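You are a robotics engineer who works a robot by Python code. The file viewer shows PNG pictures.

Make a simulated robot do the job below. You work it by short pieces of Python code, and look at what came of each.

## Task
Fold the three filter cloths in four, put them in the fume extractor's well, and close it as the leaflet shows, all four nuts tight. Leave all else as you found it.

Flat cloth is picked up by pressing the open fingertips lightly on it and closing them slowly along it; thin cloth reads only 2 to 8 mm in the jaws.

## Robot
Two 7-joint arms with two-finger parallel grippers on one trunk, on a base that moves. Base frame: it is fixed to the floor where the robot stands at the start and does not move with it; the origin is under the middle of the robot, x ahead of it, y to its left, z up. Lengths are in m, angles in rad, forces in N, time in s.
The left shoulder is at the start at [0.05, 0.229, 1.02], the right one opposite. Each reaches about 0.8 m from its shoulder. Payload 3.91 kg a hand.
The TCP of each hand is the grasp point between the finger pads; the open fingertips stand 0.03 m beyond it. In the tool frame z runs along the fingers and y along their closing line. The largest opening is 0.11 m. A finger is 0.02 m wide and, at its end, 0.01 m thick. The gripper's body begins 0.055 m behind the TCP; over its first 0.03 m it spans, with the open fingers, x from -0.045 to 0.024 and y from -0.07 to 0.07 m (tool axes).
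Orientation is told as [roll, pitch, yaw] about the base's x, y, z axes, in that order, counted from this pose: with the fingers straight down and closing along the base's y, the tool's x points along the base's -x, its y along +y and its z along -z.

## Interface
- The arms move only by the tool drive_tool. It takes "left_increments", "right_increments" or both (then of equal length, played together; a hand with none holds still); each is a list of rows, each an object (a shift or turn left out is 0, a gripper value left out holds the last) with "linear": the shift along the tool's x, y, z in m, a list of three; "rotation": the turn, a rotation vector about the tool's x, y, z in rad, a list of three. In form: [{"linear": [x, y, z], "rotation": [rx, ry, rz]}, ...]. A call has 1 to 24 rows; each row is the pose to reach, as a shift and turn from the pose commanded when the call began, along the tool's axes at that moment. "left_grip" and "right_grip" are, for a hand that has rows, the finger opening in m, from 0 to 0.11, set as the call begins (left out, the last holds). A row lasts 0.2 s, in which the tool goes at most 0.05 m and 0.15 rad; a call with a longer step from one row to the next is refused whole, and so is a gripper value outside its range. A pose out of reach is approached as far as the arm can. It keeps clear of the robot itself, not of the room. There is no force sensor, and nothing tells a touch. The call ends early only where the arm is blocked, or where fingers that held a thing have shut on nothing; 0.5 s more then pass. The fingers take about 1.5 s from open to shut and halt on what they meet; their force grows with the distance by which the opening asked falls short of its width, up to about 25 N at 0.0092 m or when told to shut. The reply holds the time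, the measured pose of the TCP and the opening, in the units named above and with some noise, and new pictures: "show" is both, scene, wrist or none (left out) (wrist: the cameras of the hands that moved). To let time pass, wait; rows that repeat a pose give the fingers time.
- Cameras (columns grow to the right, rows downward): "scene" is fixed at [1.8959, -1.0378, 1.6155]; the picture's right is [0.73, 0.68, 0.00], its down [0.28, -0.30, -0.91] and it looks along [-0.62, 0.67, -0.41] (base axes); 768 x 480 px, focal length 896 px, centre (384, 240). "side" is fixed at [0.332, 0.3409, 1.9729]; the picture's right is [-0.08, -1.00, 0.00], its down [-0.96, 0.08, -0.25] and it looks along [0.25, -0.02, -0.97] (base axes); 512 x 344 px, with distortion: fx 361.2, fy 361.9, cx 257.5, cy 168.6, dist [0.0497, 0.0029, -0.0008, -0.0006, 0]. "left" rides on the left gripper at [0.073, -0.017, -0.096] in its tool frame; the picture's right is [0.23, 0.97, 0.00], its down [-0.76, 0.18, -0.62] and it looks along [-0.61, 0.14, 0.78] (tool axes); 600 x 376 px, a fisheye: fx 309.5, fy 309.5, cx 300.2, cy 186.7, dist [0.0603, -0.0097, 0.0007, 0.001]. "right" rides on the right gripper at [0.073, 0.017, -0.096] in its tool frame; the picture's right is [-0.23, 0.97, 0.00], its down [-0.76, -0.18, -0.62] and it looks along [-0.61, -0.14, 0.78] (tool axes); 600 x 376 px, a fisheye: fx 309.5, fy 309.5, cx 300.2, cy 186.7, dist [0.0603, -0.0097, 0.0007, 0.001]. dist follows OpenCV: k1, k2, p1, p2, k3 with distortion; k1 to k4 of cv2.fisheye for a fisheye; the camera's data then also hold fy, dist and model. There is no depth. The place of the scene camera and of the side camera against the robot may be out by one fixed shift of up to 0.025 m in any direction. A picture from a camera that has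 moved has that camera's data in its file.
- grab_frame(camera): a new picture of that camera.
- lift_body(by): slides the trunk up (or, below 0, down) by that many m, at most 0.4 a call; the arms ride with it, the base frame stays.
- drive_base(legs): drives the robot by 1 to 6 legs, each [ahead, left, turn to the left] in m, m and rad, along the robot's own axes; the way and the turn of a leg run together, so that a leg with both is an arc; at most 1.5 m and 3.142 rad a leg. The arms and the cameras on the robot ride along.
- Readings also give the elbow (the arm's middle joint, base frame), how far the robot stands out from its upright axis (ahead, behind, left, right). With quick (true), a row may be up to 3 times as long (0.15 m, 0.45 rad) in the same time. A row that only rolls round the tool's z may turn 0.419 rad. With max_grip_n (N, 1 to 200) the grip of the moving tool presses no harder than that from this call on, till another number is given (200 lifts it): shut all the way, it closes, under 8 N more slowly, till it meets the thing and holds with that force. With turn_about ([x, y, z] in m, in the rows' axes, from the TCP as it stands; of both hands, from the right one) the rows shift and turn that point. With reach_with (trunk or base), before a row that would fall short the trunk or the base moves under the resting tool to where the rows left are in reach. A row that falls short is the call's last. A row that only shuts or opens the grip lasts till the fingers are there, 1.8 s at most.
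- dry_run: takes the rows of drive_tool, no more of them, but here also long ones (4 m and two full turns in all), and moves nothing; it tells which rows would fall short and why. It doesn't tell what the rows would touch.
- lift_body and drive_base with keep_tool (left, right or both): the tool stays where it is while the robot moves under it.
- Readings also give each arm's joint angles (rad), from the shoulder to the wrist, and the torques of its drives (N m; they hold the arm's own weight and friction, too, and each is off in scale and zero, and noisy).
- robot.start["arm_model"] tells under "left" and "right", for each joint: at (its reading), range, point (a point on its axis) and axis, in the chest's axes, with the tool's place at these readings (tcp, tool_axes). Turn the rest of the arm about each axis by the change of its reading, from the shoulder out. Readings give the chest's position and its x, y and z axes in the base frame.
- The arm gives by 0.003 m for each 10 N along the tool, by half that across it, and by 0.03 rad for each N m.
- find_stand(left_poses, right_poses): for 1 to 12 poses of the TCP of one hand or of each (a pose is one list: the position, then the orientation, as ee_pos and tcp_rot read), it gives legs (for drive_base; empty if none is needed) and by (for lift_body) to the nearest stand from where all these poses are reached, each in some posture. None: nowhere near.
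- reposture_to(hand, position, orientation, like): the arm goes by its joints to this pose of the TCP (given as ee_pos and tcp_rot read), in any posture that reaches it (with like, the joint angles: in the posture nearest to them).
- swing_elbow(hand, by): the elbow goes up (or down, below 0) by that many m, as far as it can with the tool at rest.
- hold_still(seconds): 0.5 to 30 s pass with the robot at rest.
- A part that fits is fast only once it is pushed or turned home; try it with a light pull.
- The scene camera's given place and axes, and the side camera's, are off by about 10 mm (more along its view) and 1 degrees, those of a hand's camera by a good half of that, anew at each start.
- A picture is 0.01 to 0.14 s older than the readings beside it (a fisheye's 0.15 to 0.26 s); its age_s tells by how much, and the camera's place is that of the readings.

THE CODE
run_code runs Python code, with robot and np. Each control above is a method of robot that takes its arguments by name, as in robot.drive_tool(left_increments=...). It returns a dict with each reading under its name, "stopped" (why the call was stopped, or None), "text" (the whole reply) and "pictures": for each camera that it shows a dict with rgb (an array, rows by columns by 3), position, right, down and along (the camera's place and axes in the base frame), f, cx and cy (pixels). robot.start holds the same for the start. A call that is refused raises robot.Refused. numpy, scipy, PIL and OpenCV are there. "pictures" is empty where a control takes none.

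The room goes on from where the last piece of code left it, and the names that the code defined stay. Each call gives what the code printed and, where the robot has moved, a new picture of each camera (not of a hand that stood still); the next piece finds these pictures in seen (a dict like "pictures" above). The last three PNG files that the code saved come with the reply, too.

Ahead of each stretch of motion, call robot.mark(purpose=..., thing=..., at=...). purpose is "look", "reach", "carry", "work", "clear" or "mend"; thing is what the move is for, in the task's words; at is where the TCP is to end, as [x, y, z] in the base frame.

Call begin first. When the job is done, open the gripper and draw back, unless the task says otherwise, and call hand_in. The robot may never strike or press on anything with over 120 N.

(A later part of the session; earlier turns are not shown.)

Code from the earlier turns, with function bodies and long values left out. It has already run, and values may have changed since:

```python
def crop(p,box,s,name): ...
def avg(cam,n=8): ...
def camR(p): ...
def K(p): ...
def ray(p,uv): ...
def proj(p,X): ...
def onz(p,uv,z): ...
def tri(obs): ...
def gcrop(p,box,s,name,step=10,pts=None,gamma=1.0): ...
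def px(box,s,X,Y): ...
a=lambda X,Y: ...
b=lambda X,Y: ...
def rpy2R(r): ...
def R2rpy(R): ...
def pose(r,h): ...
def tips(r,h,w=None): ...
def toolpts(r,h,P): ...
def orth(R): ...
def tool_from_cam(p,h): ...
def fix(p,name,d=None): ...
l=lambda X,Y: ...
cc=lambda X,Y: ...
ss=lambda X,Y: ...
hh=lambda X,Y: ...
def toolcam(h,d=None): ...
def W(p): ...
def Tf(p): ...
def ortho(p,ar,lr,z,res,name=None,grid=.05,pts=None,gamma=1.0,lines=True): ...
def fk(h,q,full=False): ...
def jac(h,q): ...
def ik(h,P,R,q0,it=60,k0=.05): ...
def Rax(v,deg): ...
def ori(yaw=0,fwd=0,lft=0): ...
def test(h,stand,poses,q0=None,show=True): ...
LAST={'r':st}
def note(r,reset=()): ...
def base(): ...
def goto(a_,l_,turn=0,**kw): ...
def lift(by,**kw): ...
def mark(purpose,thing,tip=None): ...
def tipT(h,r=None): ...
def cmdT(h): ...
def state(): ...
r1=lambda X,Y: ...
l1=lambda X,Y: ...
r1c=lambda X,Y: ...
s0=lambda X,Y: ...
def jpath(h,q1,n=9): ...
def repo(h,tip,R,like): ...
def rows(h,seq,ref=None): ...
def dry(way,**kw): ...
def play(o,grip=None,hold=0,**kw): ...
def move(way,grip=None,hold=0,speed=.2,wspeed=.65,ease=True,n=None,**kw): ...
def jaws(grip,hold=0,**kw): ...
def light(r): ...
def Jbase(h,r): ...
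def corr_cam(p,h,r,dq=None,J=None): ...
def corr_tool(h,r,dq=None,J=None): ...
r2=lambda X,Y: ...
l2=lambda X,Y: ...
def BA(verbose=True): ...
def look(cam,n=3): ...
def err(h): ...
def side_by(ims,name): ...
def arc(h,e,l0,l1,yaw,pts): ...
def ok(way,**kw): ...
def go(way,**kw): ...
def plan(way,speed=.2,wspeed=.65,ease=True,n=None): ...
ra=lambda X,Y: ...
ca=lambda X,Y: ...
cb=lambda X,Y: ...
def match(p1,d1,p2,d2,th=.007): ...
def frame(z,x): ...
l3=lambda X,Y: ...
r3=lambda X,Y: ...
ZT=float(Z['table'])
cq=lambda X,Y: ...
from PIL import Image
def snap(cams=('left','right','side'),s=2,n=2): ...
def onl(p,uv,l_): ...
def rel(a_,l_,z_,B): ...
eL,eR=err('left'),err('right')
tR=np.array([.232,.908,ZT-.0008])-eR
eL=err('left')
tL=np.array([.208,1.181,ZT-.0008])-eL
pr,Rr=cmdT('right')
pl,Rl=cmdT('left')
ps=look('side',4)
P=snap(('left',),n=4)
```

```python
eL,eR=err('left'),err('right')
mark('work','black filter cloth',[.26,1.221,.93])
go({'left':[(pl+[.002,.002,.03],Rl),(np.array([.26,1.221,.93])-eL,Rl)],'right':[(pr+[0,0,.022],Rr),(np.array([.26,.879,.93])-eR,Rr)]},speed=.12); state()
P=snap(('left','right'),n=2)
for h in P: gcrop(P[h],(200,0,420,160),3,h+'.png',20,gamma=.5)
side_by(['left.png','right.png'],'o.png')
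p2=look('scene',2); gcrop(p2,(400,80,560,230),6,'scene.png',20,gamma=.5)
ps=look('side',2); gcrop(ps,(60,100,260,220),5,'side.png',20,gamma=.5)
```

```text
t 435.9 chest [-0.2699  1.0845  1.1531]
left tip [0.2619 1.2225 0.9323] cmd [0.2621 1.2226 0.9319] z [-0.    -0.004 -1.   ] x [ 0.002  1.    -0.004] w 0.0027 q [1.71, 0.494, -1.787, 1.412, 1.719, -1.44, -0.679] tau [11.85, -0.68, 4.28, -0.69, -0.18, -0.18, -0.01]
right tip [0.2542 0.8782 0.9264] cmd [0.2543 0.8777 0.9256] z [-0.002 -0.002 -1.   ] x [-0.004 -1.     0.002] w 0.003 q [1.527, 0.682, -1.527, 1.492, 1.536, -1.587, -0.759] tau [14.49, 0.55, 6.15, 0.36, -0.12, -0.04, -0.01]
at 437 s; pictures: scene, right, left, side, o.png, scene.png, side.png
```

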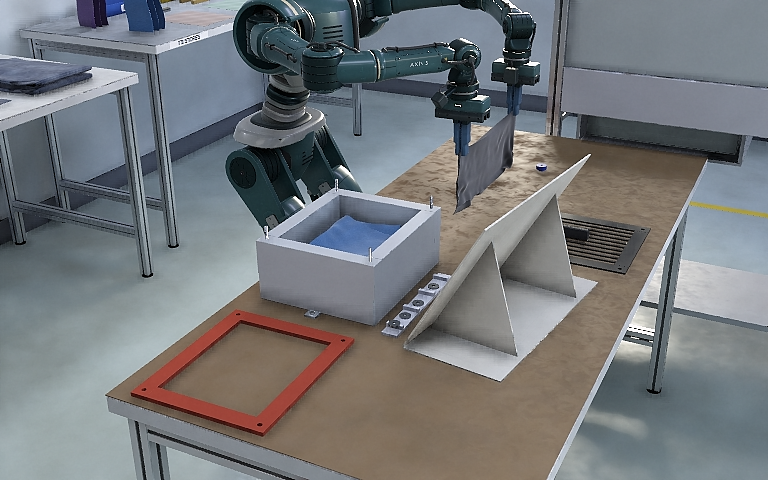

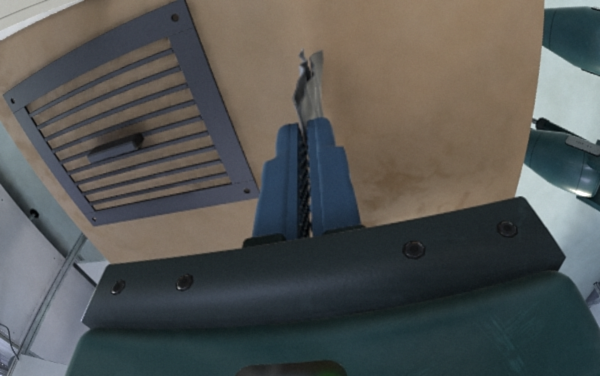

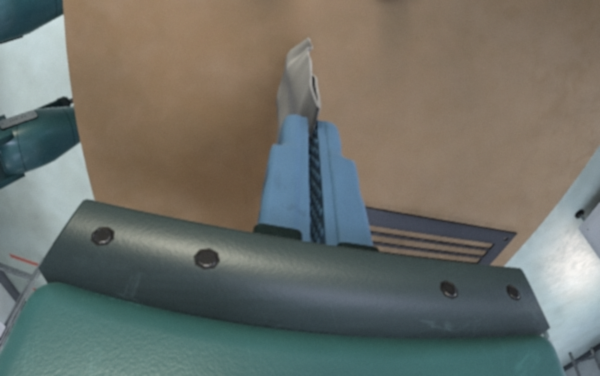

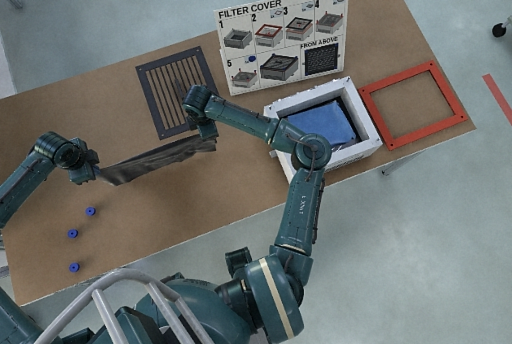

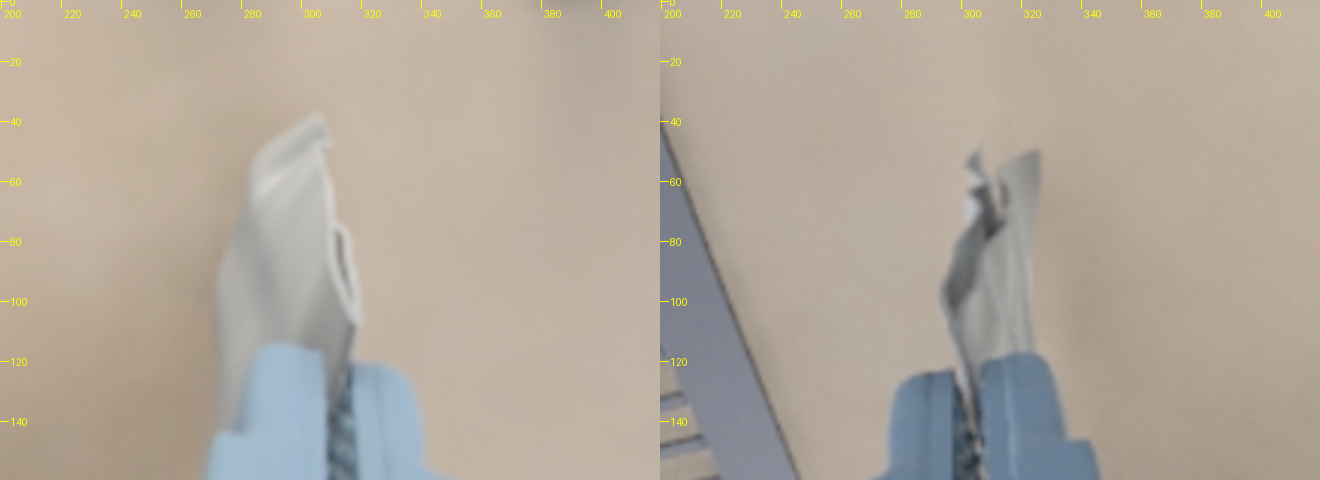

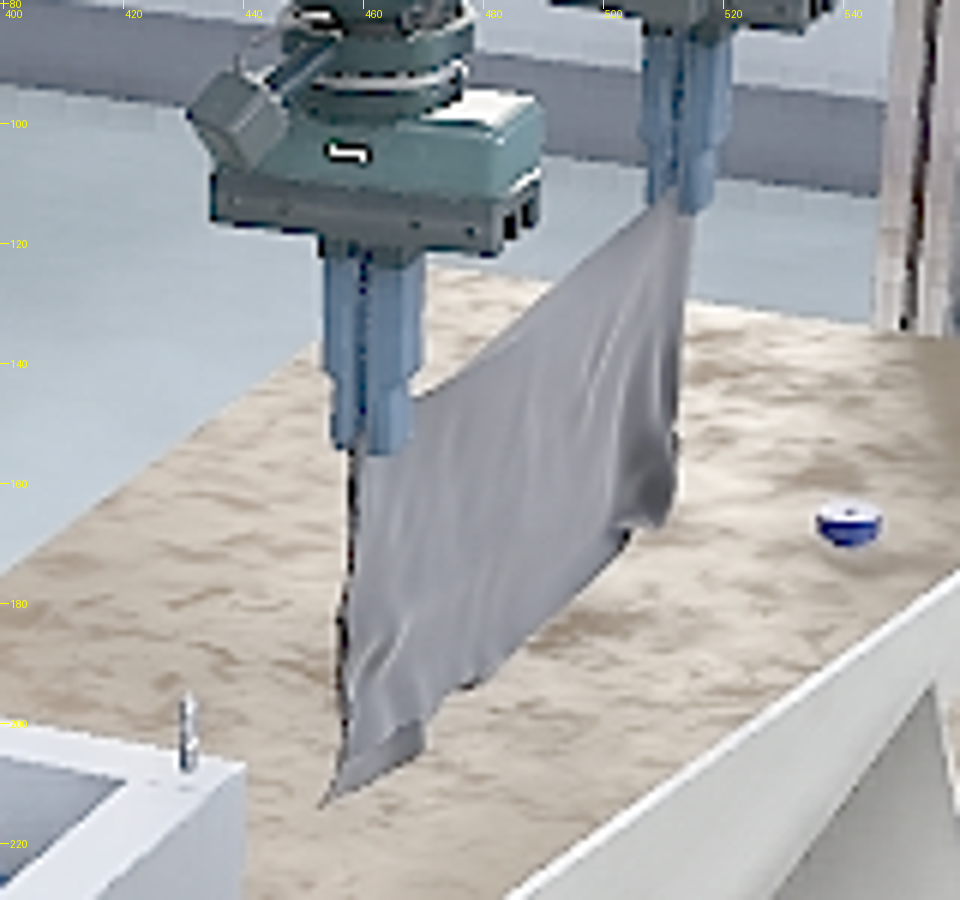

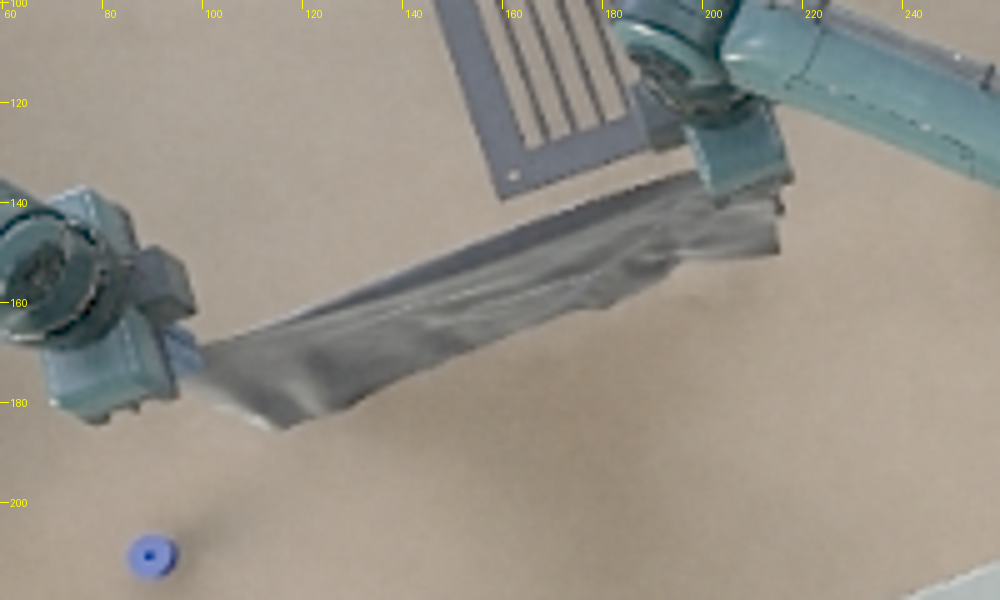

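```python
eL,eR=err('left'),err('right')
path=[(.272,.908,0),(.245,.878,4),(.18,.822,14),(.125,.783,22),(.105,.770,24)]
way={'left':[(np.array([a_,1.2225,z_])-eL,ori(-90,t_)) for a_,z_,t_ in path],'right':[(np.array([a_,0.8785,z_])-eR,ori(90,t_)) for a_,z_,t_ in path]}
mark('work','black filter cloth',[.105,1.2225,.77])
go(way,speed=.1); state()
P=snap(('left','right'),n=3)
for h in P: gcrop(P[h],(0,0,600,260),2,h+'.png',50,gamma=.5)
ps=look('side',6); ortho(ps,(-.02,.35),(.8,1.3),ZT,.0005,'side.png',lines=False,gamma=.4)
```

```text
t 440.6 chest [-0.27    1.0845  1.1537]
left tip [0.1056 1.2236 0.7731] cmd [0.1061 1.224  0.7723] z [ 0.407 -0.005 -0.913] x [ 0.002  1.    -0.004] w 0.0027 q [1.412, 0.681, -2.112, 2.21, 0.609, -1.232, 0.269] tau [7.21, -0.2, 3.14, 1.3, -0.23, -0.61, -0.02]
right tip [0.1007 0.8772 0.7663] cmd [0.101  0.877  0.7653] z [ 0.409  0.001 -0.913] x [ 0.001 -1.    -0.001] w 0.003 q [1.091, 1.014, -1.796, 2.255, 0.511, -1.213, -0.061] tau [8.46, 3.47, 4.33, 2.82, -0.28, -0.23, -0.07]
at 441 s; pictures: scene, right, left, side, left.png, right.png, side.png
```

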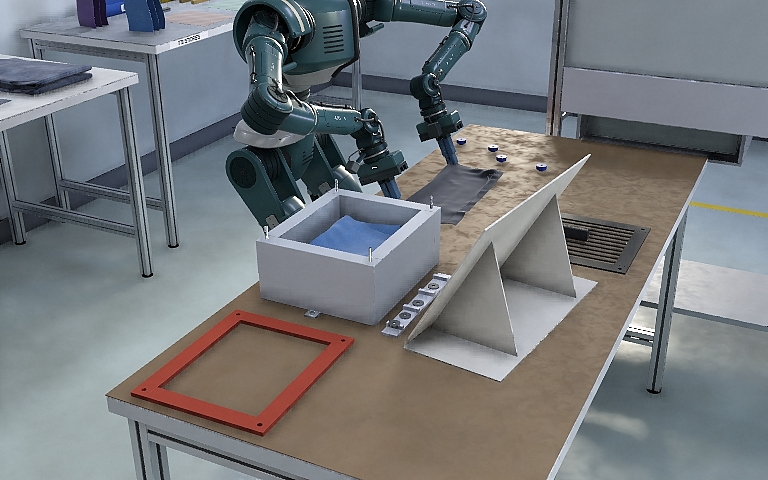

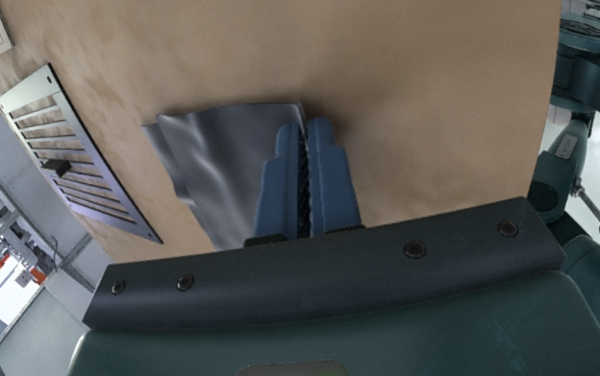

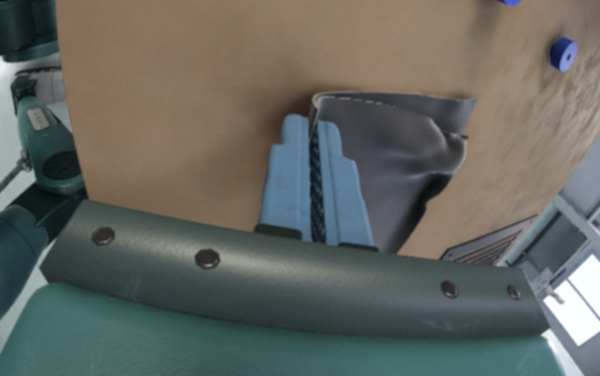

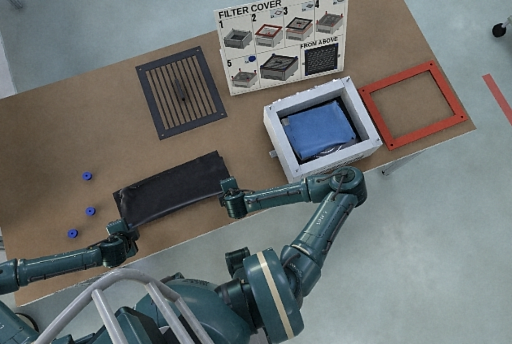

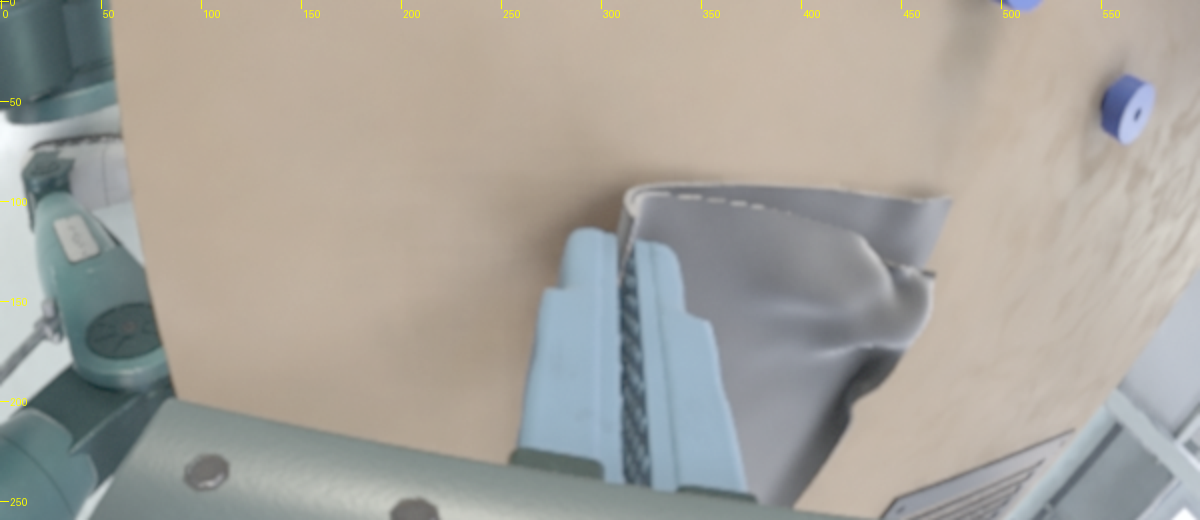

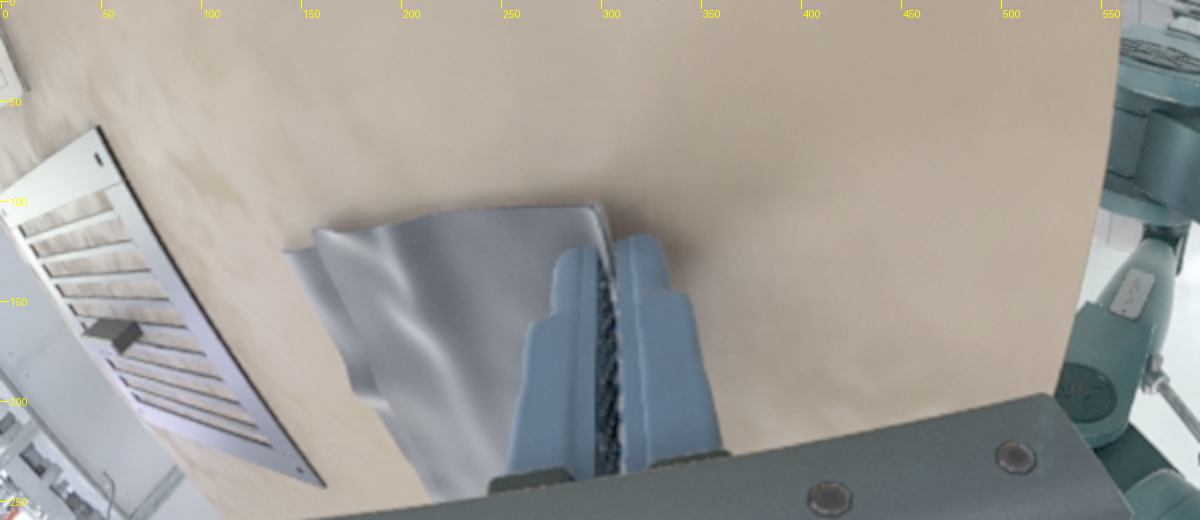

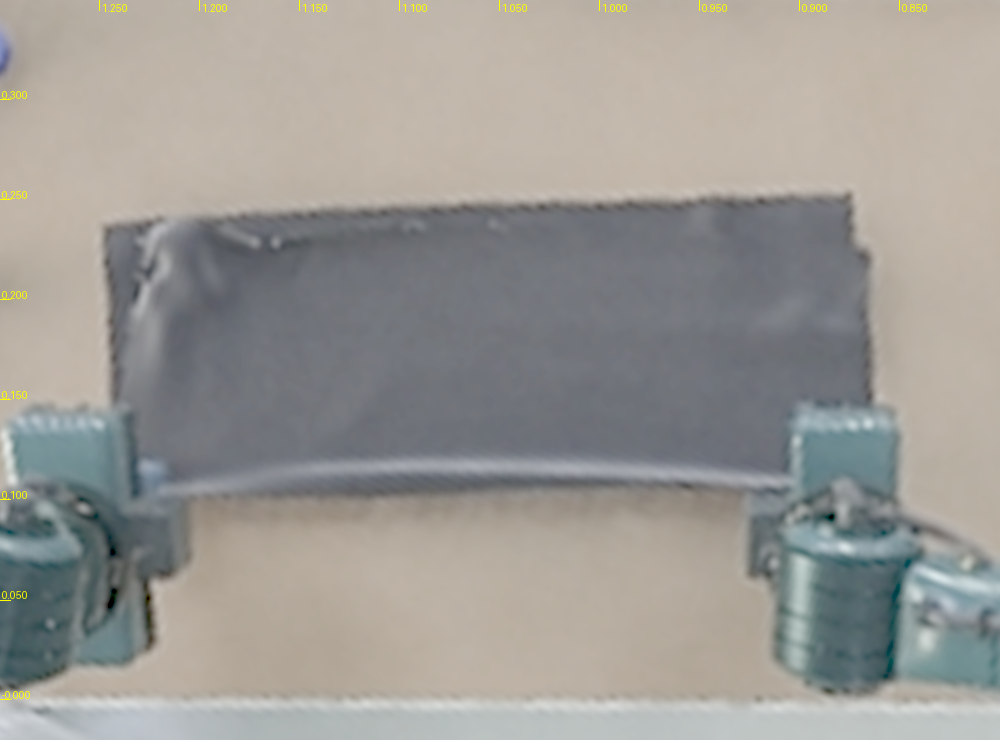

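```python
pr,Rr=cmdT('right'); pl,Rl=cmdT('left')
mark('clear','black filter cloth',pl+[-.02,0,.08])
jaws({'left':.025,'right':.025})
way={'left':[(pl+[-.026,0,.002],ori(-90,20)),(pl+[-.03,0,.03],ori(-92,14)),([.13,1.22,.87],ori(-125,0))],
     'right':[(pr+[-.026,0,.002],ori(90,20)),(pr+[-.03,0,.03],ori(86,14)),([.07,.90,.86],ori(50,10))]}
go(way,speed=[.06,.12,.18])
ps=look('side',6); ortho(ps,(-.02,.35),(.8,1.3),ZT,.0005,'side.png',lines=False,gamma=.4)
P=snap(('left','right'),n=3)
ortho(P['left'],(.05,.29),(1.05,1.29),ZT+.002,.0004,'left.png',grid=.02,lines=False,gamma=.45)
ortho(P['right'],(.05,.29),(.82,1.06),ZT+.002,.0004,'right.png',grid=.02,lines=False,gamma=.45)
side_by(['left.png','right.png'],'o.png'); Image.open('side.png').save('side.png')
```

```text
at 444 s; pictures: scene, right, left, side, right.png, o.png, side.png
```

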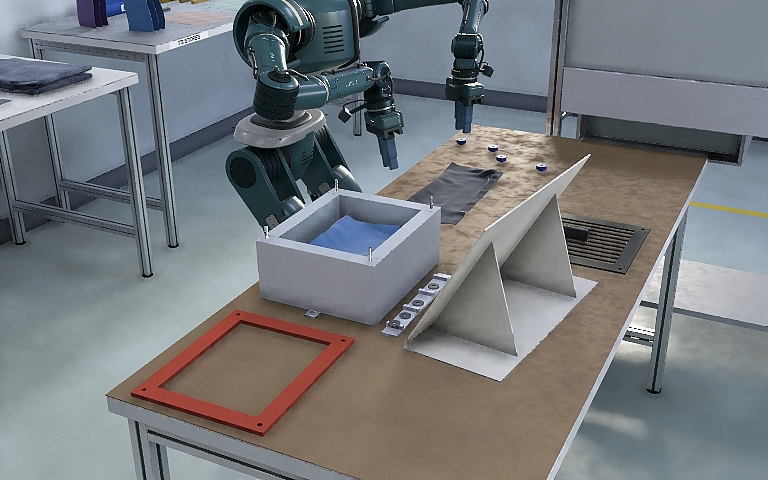

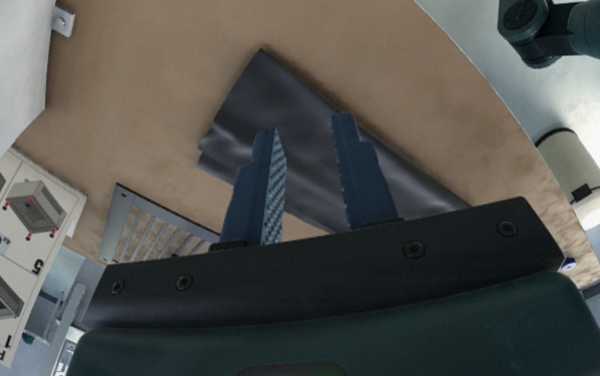

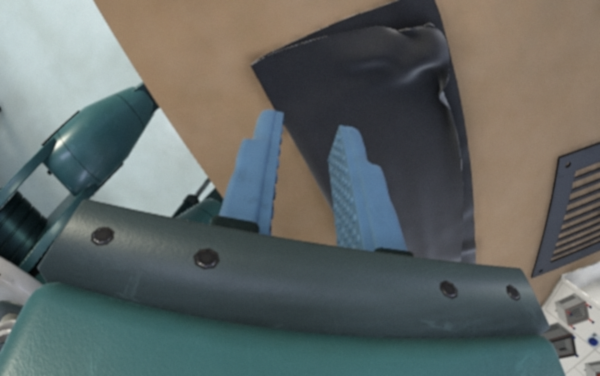

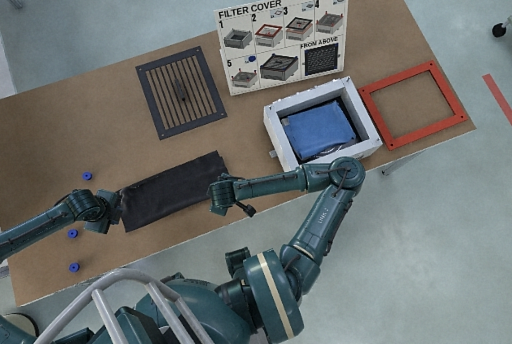

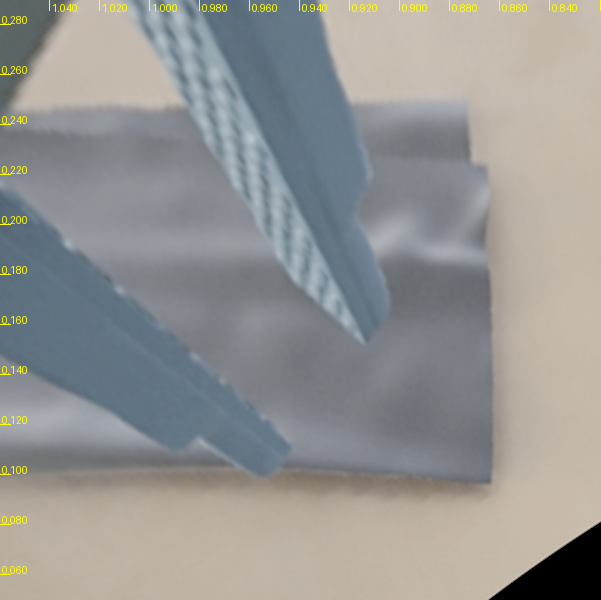

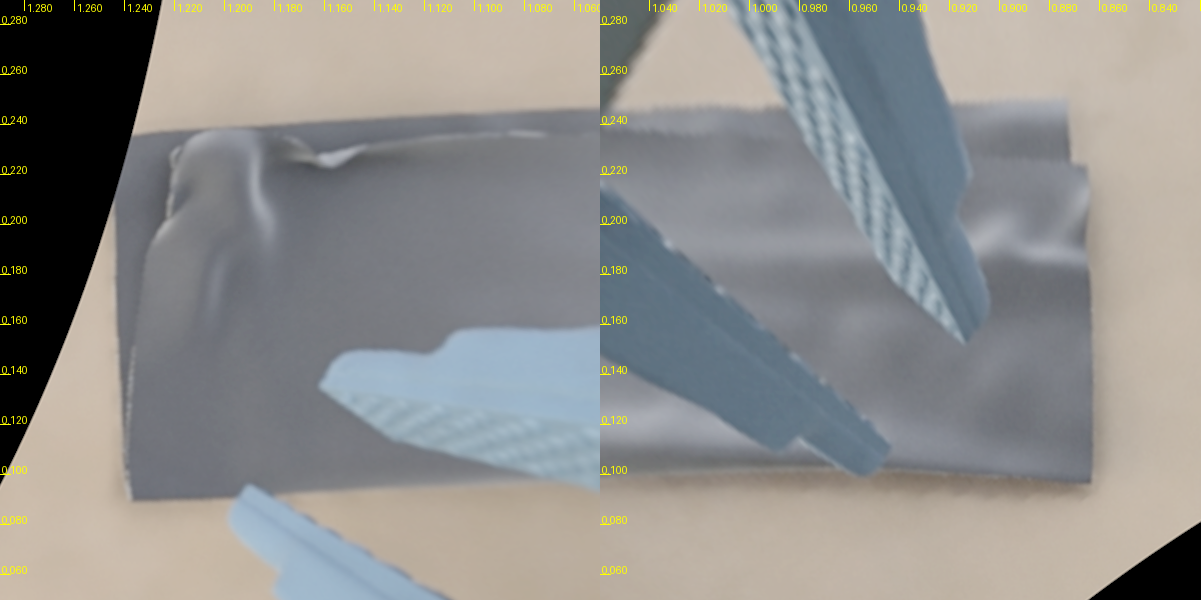

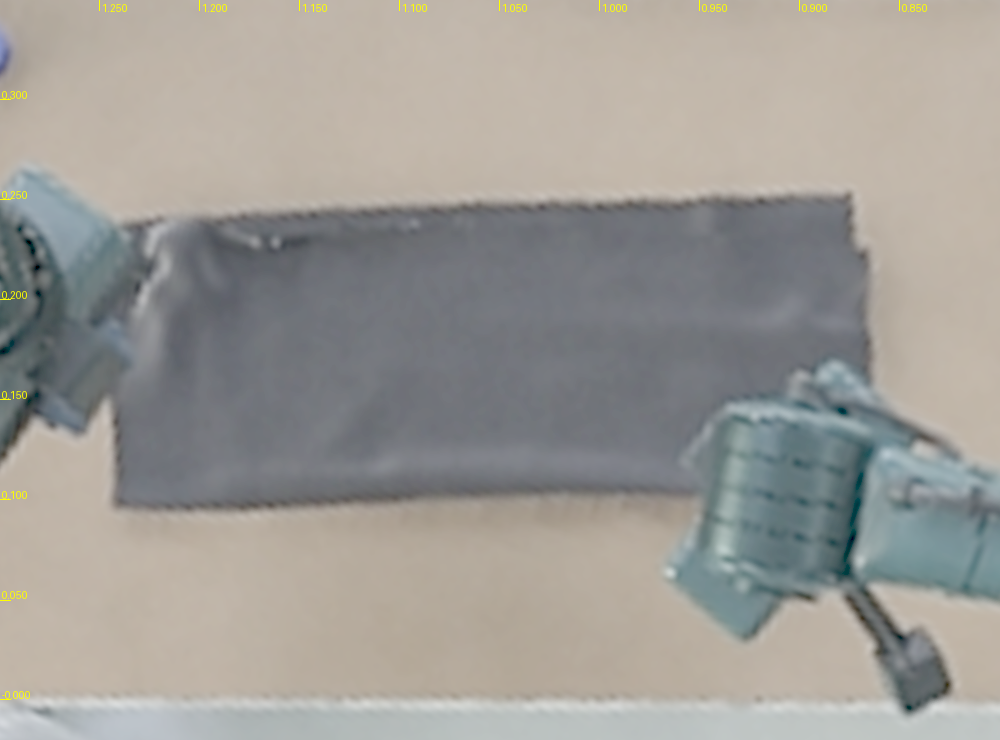

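```python
mark('reach','black filter cloth',[.234,1.059,.775])
goto(-0.226,1.085)
RL=Rax([0,0,1],2)@ori(-180,-22); RRc=Rax([0,0,1],2)@ori(0,8)
way={'left':[([.235,1.13,.85],ori(-160,-12)),([.238,1.060,.795],RL)],
     'right':[([.11,.99,.83],ori(20,8)),([.110,1.048,.785],RRc)]}
go(way,grip={'left':.05,'right':.05},speed=.16)
eL,eR=err('left'),err('right')
tL=np.array([.2338,1.0585,ZT+.010])-eL; tR=np.array([.115,1.051,ZT+.012])-eR
go({'left':[(tL,RL)],'right':[(tR,RRc)]},speed=.05); state()
P=snap(('left','right'),n=4)
gcrop(P['right'],(0,0,600,260),2,'right.png',50,gamma=.5)
ortho(P['left'],(.17,.29),(.96,1.16),ZT+.002,.0002,'o.png',grid=.01,lines=False,gamma=.45)
```

```text
base [-0.2249  1.085   1.1536] head -0.0001
t 448.8 chest [-0.225   1.0849  1.1538]
left tip [0.2361 1.06   0.7711] cmd [0.2357 1.06   0.7716] z [-0.375 -0.011 -0.927] x [ 0.926  0.039 -0.375] w 0.0498 q [1.321, -0.089, -1.815, 0.754, 1.857, -1.487, -2.288] tau [11.99, -1.76, 2.92, 0.08, 0.18, -0.28, 0.03]
right tip [0.1105 1.0485 0.7683] cmd [0.1106 1.0488 0.7688] z [ 0.142  0.005 -0.99 ] x [-0.989 -0.036 -0.143] w 0.0498 q [0.99, 0.422, -1.573, 2.016, 0.845, -1.58, 1.553] tau [10.52, 0.0, 5.06, 3.89, -0.1, 0.0, -0.02]
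at 449 s; pictures: scene, right, left, side, left.png, right.png, o.png
```

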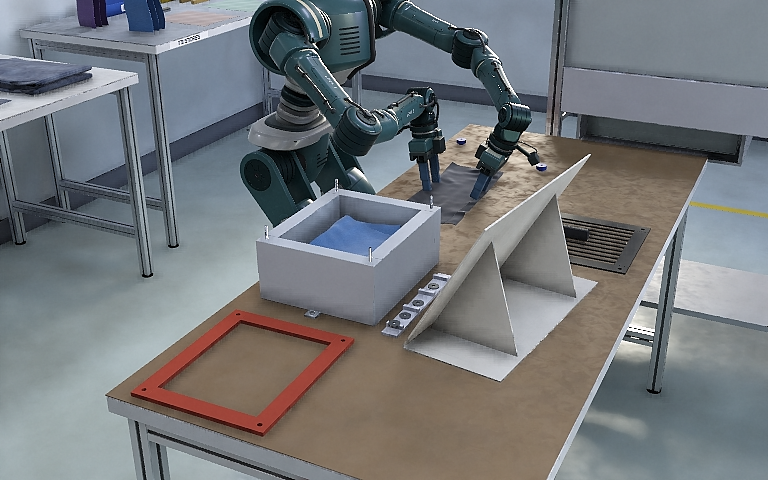

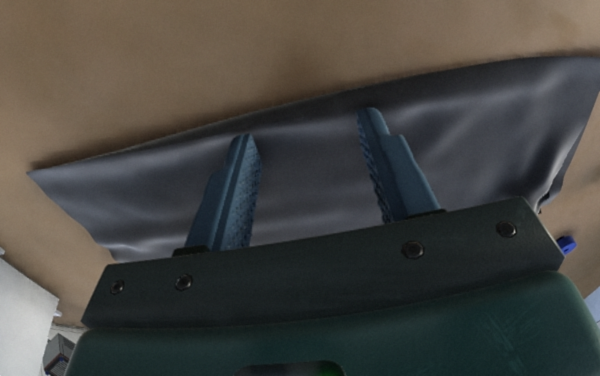

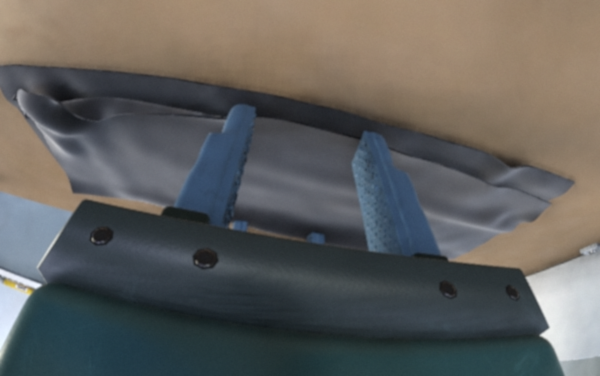

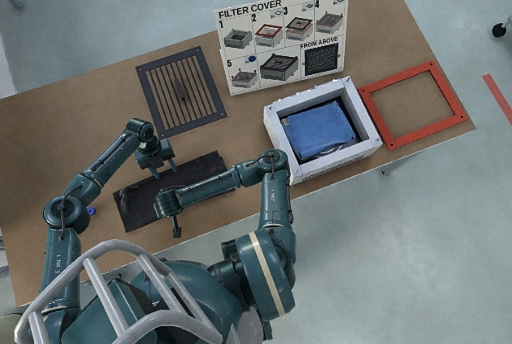

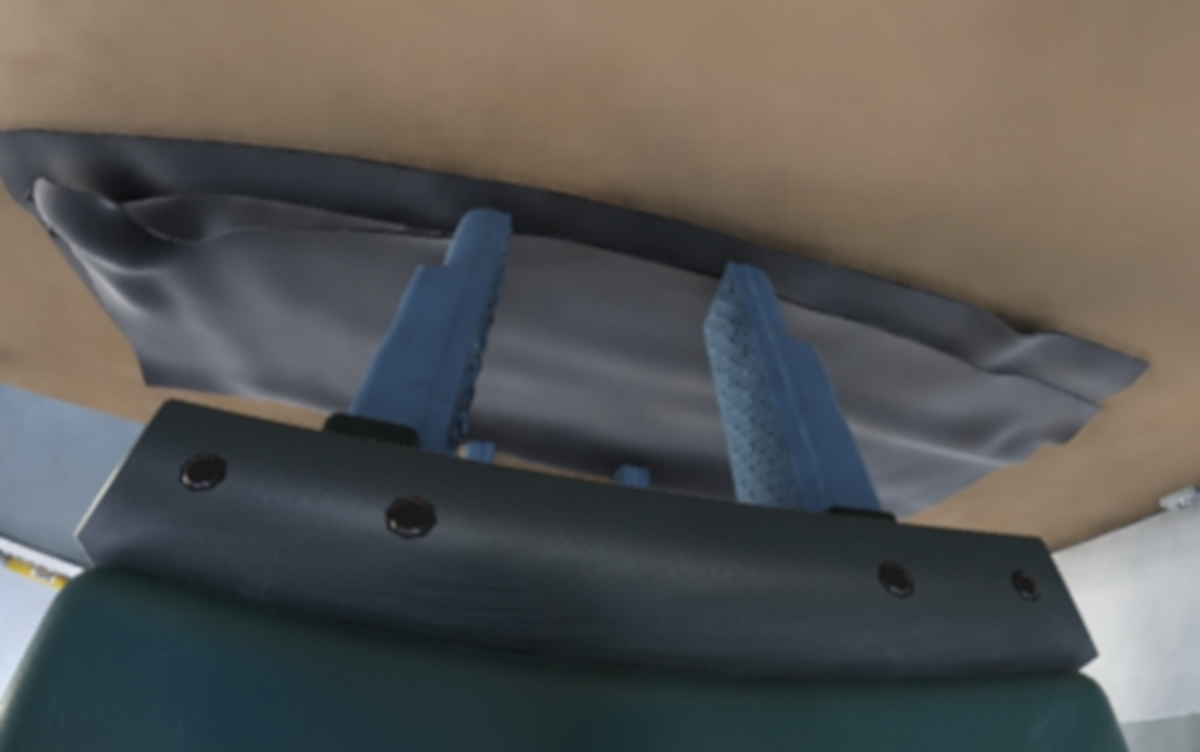

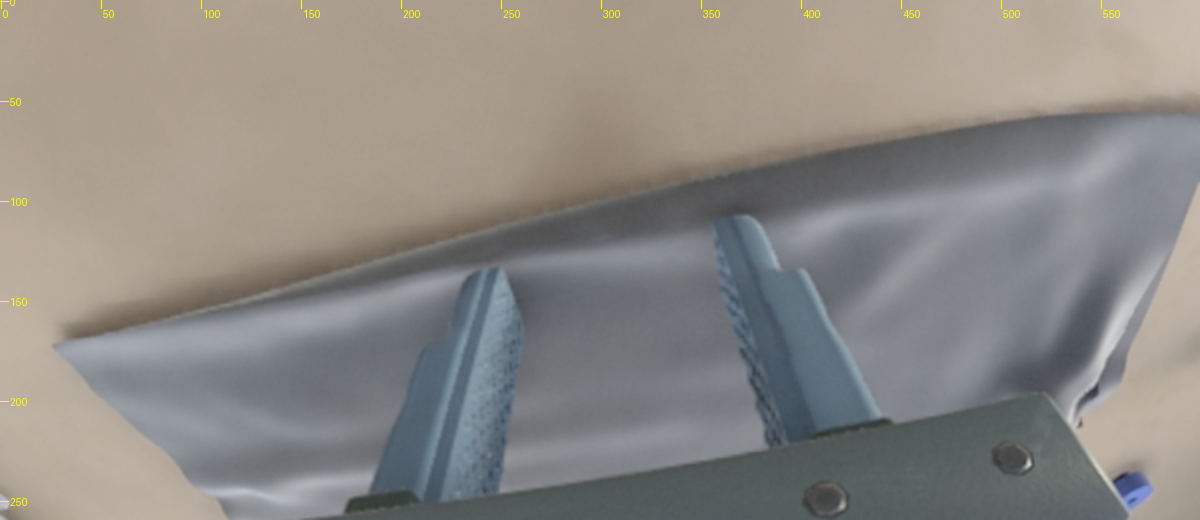

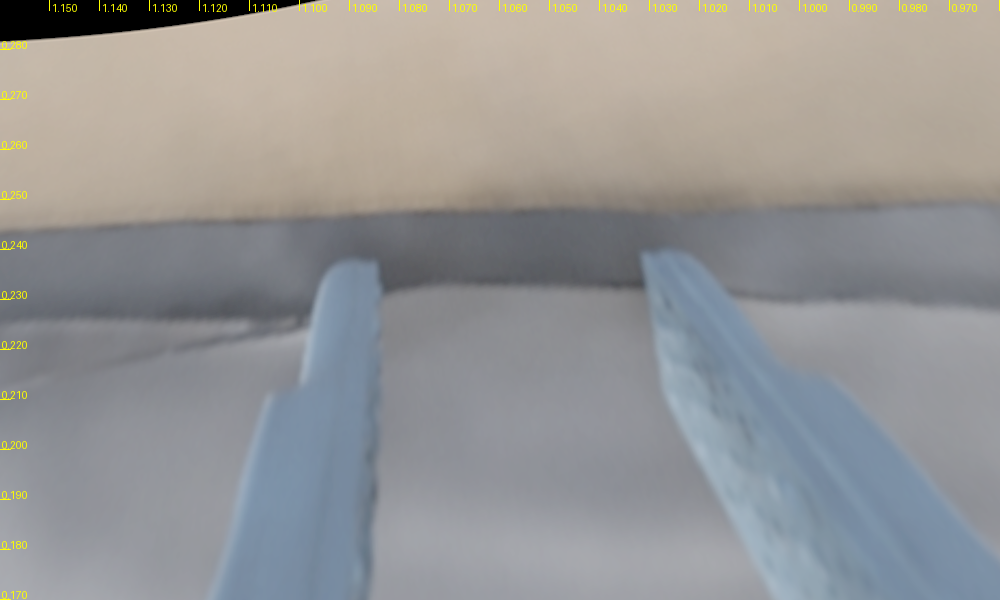

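```python
tL=np.array([.2322,1.0585,ZT+.0016])-err('left'); tR=np.array([.115,1.051,ZT-.0003])-err('right')
mark('work','black filter cloth',tL)
go({'left':[(tL,RL)],'right':[(tR,RRc)]},speed=.03); state()
jaws({'left':.02,'right':.02}); state()
P=snap(('left','right'),n=3)
for h in P: gcrop(P[h],(0,0,600,260),2,h+'.png',50,gamma=.5)
```

```text
t 449.8 chest [-0.226   1.085   1.1541]
left tip [0.2348 1.0594 0.7672] cmd [0.2342 1.06   0.7632] z [-0.372 -0.013 -0.928] x [ 0.927  0.039 -0.372] w 0.0498 q [1.311, -0.091, -1.813, 0.749, 1.85, -1.48, -2.292] tau [8.25, -1.98, 1.58, -0.21, -0.19, -0.05, -0.09]
right tip [0.1114 1.049  0.76  ] cmd [0.1105 1.0488 0.7565] z [ 0.147  0.003 -0.989] x [-0.988 -0.036 -0.147] w 0.0498 q [0.977, 0.419, -1.583, 1.995, 0.824, -1.562, 1.546] tau [7.14, -0.21, 2.53, 1.89, 0.01, 0.25, -0.02]
t 450.6 chest [-0.2262  1.0849  1.1538]
left tip [0.2345 1.0596 0.7671] cmd [0.2342 1.06   0.7632] z [-0.371 -0.013 -0.929] x [ 0.928  0.033 -0.371] w 0.021 q [1.311, -0.087, -1.813, 0.754, 1.848, -1.48, -2.293] tau [8.8, -1.21, 1.5, -0.4, -0.16, 0.41, -0.06]
right tip [0.1107 1.0481 0.7602] cmd [0.1105 1.0488 0.7565] z [ 0.14   0.001 -0.99 ] x [-0.99  -0.036 -0.14 ] w 0.021 q [0.977, 0.419, -1.58, 1.991, 0.834, -1.564, 1.541] tau [7.28, -0.29, 3.08, 2.91, 0.19, 0.66, 0.0]
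at 451 s; pictures: scene, right, left, side, left.png, right.png
```

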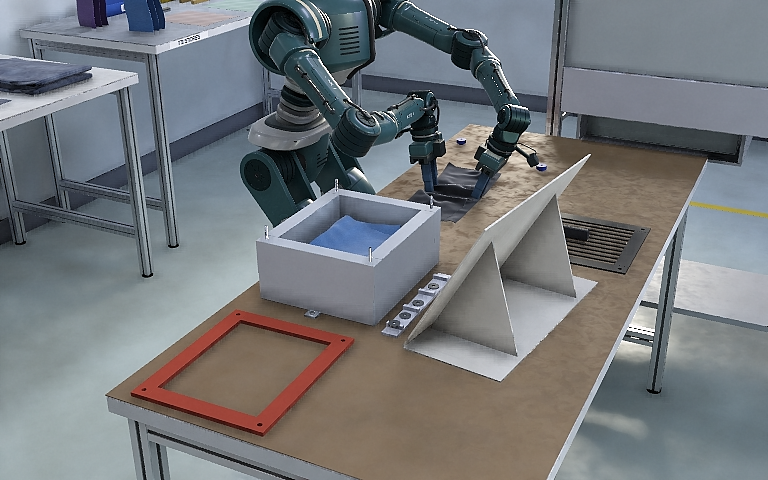

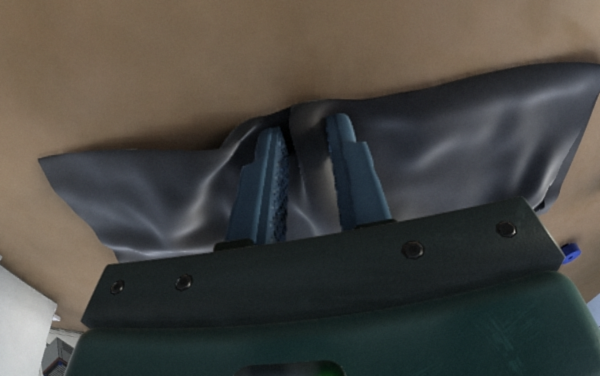

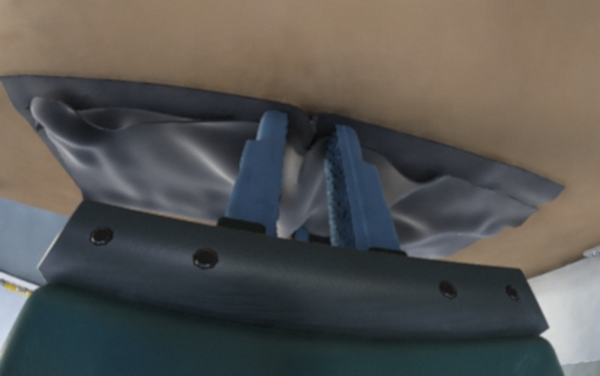

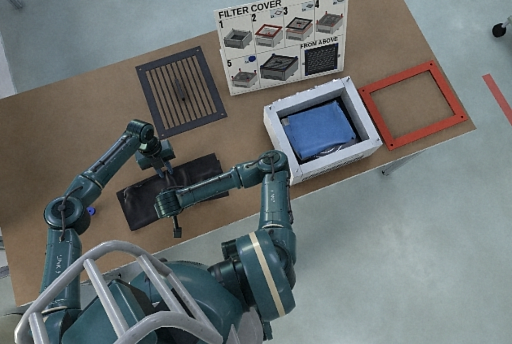

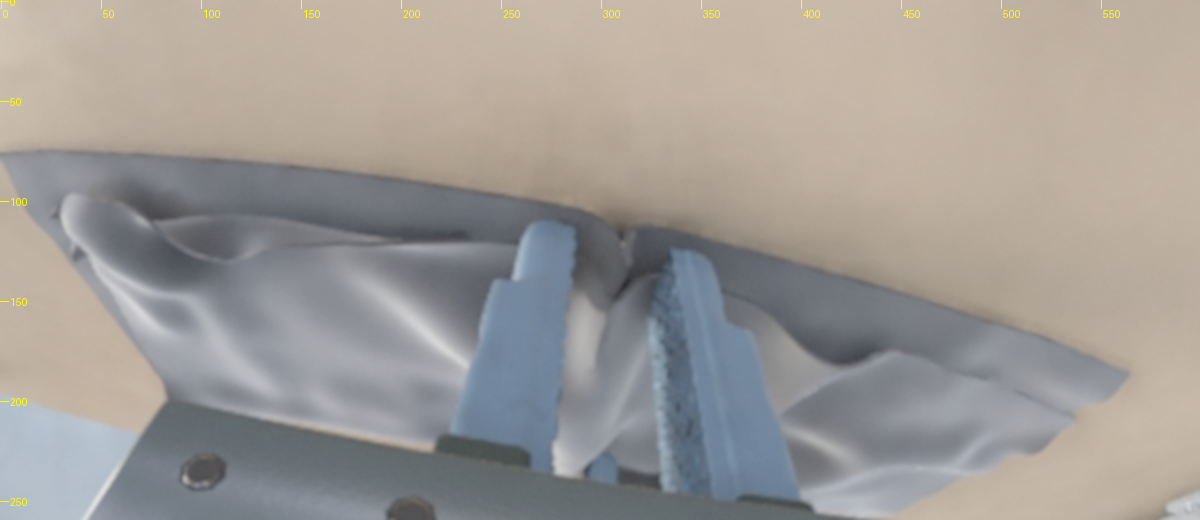

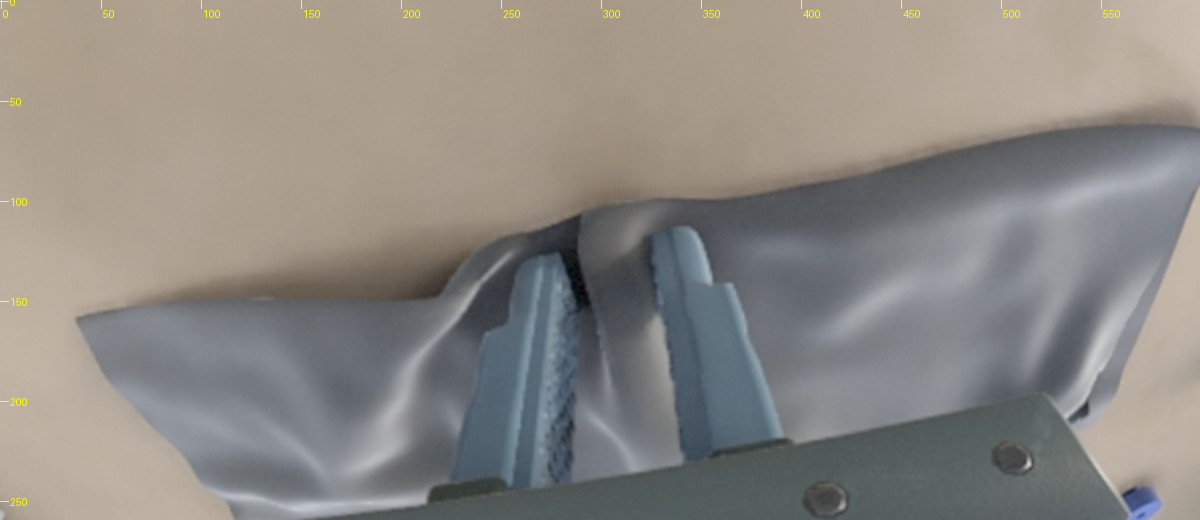

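```python
pl,Rl=cmdT('left'); pr,Rr=cmdT('right'); RL2=Rax([0,0,1],2)@ori(-180,-12)
move({'left':[(pl+[-.0012,0,-.001],RL2)],'right':[(pr,Rr)]},grip={'left':.014,'right':.014},speed=.02,wspeed=.3)
jaws({'left':0,'right':0}); state()
P=snap(('left','right'),n=3)
for h in P: gcrop(P[h],(0,0,600,260),2,h+'.png',50,gamma=.5)
```

```text
t 453.2 chest [-0.2258  1.0849  1.1536]
left tip [0.233  1.0588 0.7657] cmd [0.233  1.06   0.7622] z [-0.203 -0.006 -0.979] x [ 0.979  0.037 -0.203] w 0.0036 q [1.384, 0.007, -1.89, 1.054, 1.752, -1.299, -2.086] tau [9.27, -1.29, 2.5, -0.21, -0.05, -0.17, -0.07]
right tip [0.1112 1.0493 0.7602] cmd [0.1105 1.0488 0.7565] z [ 0.144  0.005 -0.99 ] x [-0.989 -0.036 -0.144] w 0.0075 q [0.976, 0.419, -1.58, 1.995, 0.829, -1.562, 1.545] tau [7.85, 0.27, 2.74, 2.31, 0.1, 0.19, -0.04]
at 453 s; pictures: scene, right, left, side, left.png, right.png
```

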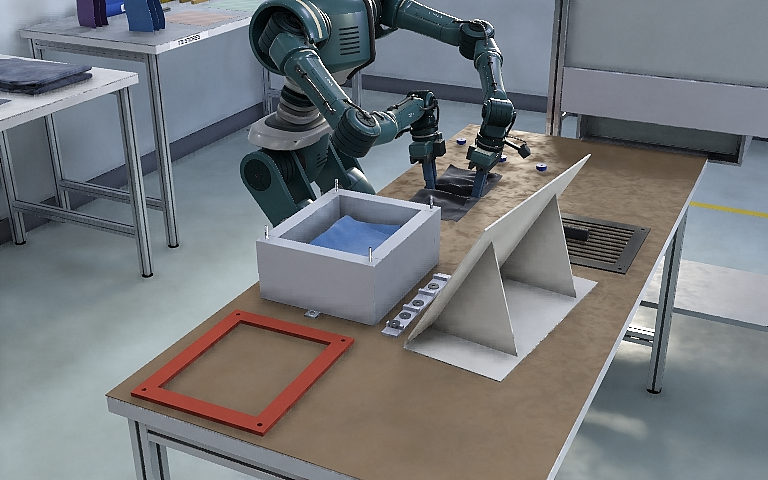

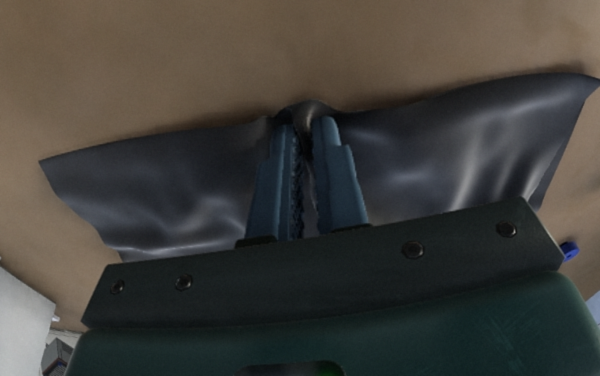

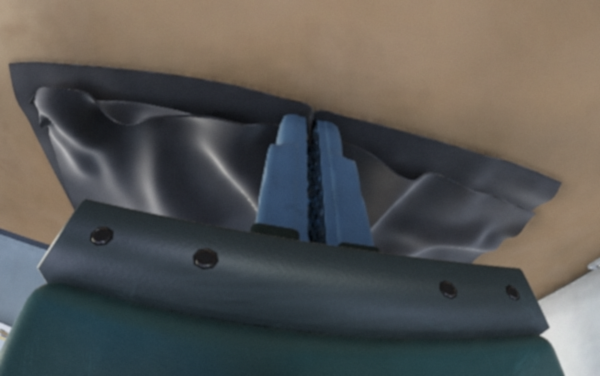

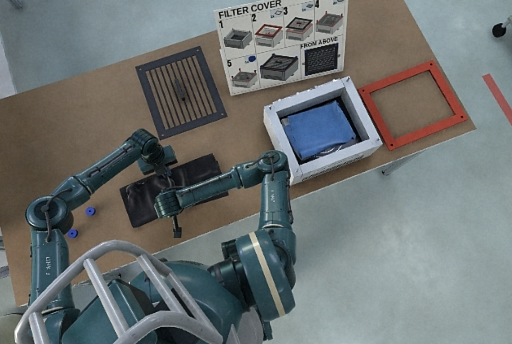

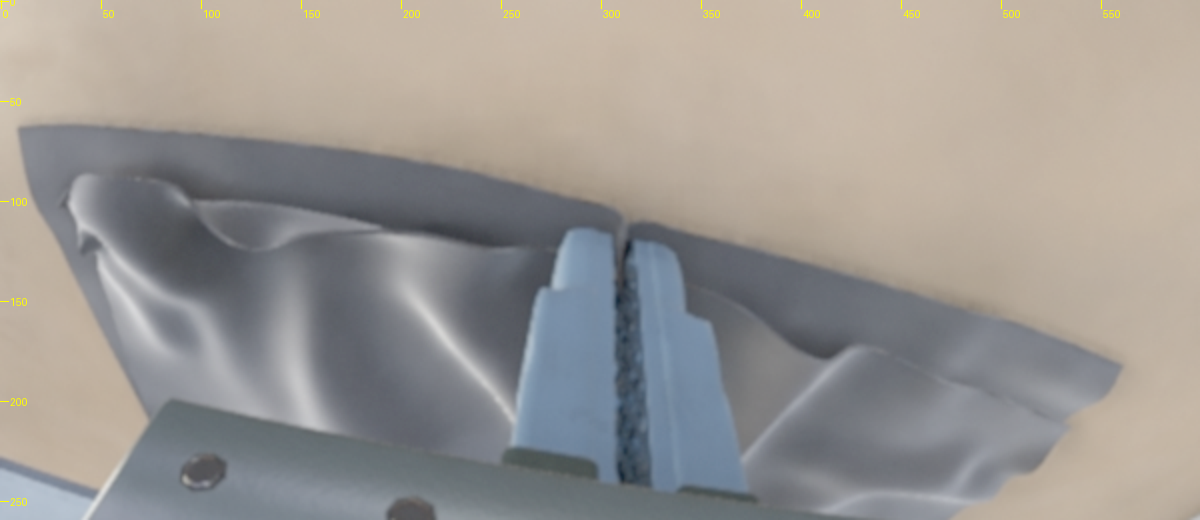

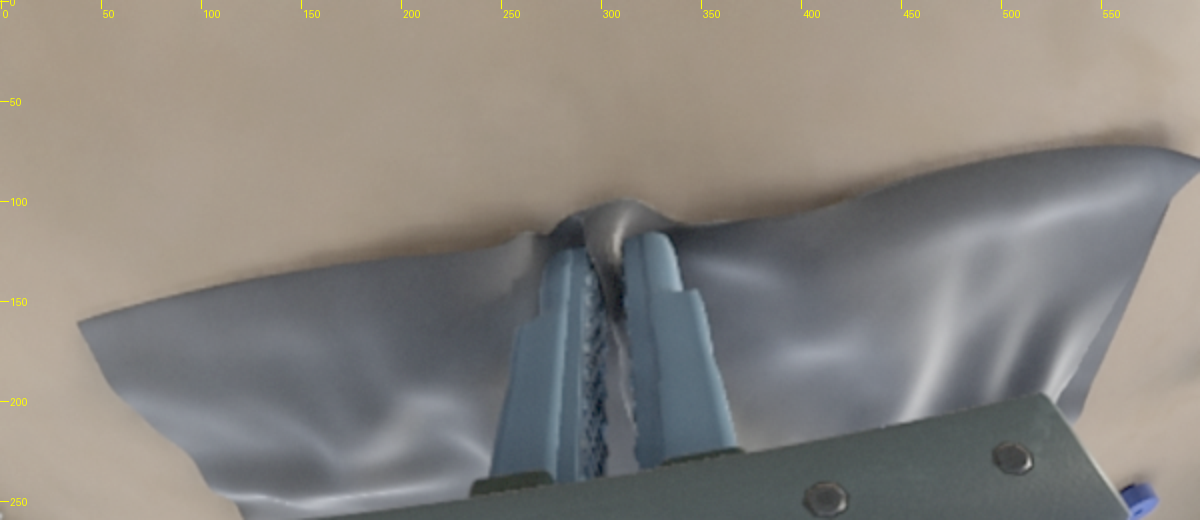

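```python
pl,Rl=cmdT('left'); pr,Rr=cmdT('right'); RLc=ori(-180,-12); RRc=ori(0,8)
mark('work','black filter cloth',[.229,1.055,.962])
go({'left':[(pl+[0,0,.025],Rl),([.229,1.0555,.964],RLc)],'right':[(pr+[0,0,.025],Rr),([.105,1.0515,.958],RRc)]},speed=.12); state()
p2=look('scene',3); gcrop(p2,(400,80,540,220),6.5,'scene.png',20,gamma=.5)
P=snap(('left','right'),n=2)
for h in P: gcrop(P[h],(200,0,420,180),3,h+'.png',20,gamma=.5)
side_by(['left.png','right.png'],'o.png'); Image.open('scene.png').save('scene.png')
gcrop(p2,(270,185,430,270),6,'c.png',10)
print(onl(p2,(349,214.5),.63))
```

```text
t 455.9 chest [-0.2253  1.0852  1.1513]
left tip [0.2283 1.0549 0.9649] cmd [0.229  1.0555 0.964 ] z [-0.209 -0.005 -0.978] x [ 0.978  0.002 -0.209] w 0.0036 q [1.717, 0.086, -1.696, 1.244, 1.939, -1.595, -2.0] tau [11.17, 0.34, 4.07, -1.3, -0.27, 0.26, -0.06]
right tip [0.1057 1.0516 0.958 ] cmd [0.105  1.0515 0.958 ] z [ 0.14  -0.002 -0.99 ] x [-0.99  -0.001 -0.14 ] w 0.0024 q [1.491, 0.386, -1.41, 2.176, 1.445, -1.751, 1.763] tau [10.63, -0.81, 5.25, 1.18, 0.28, 0.09, -0.06]
[0.1093 0.63   0.8535]
at 458 s; pictures: scene, right, left, side, o.png, scene.png, c.png
```

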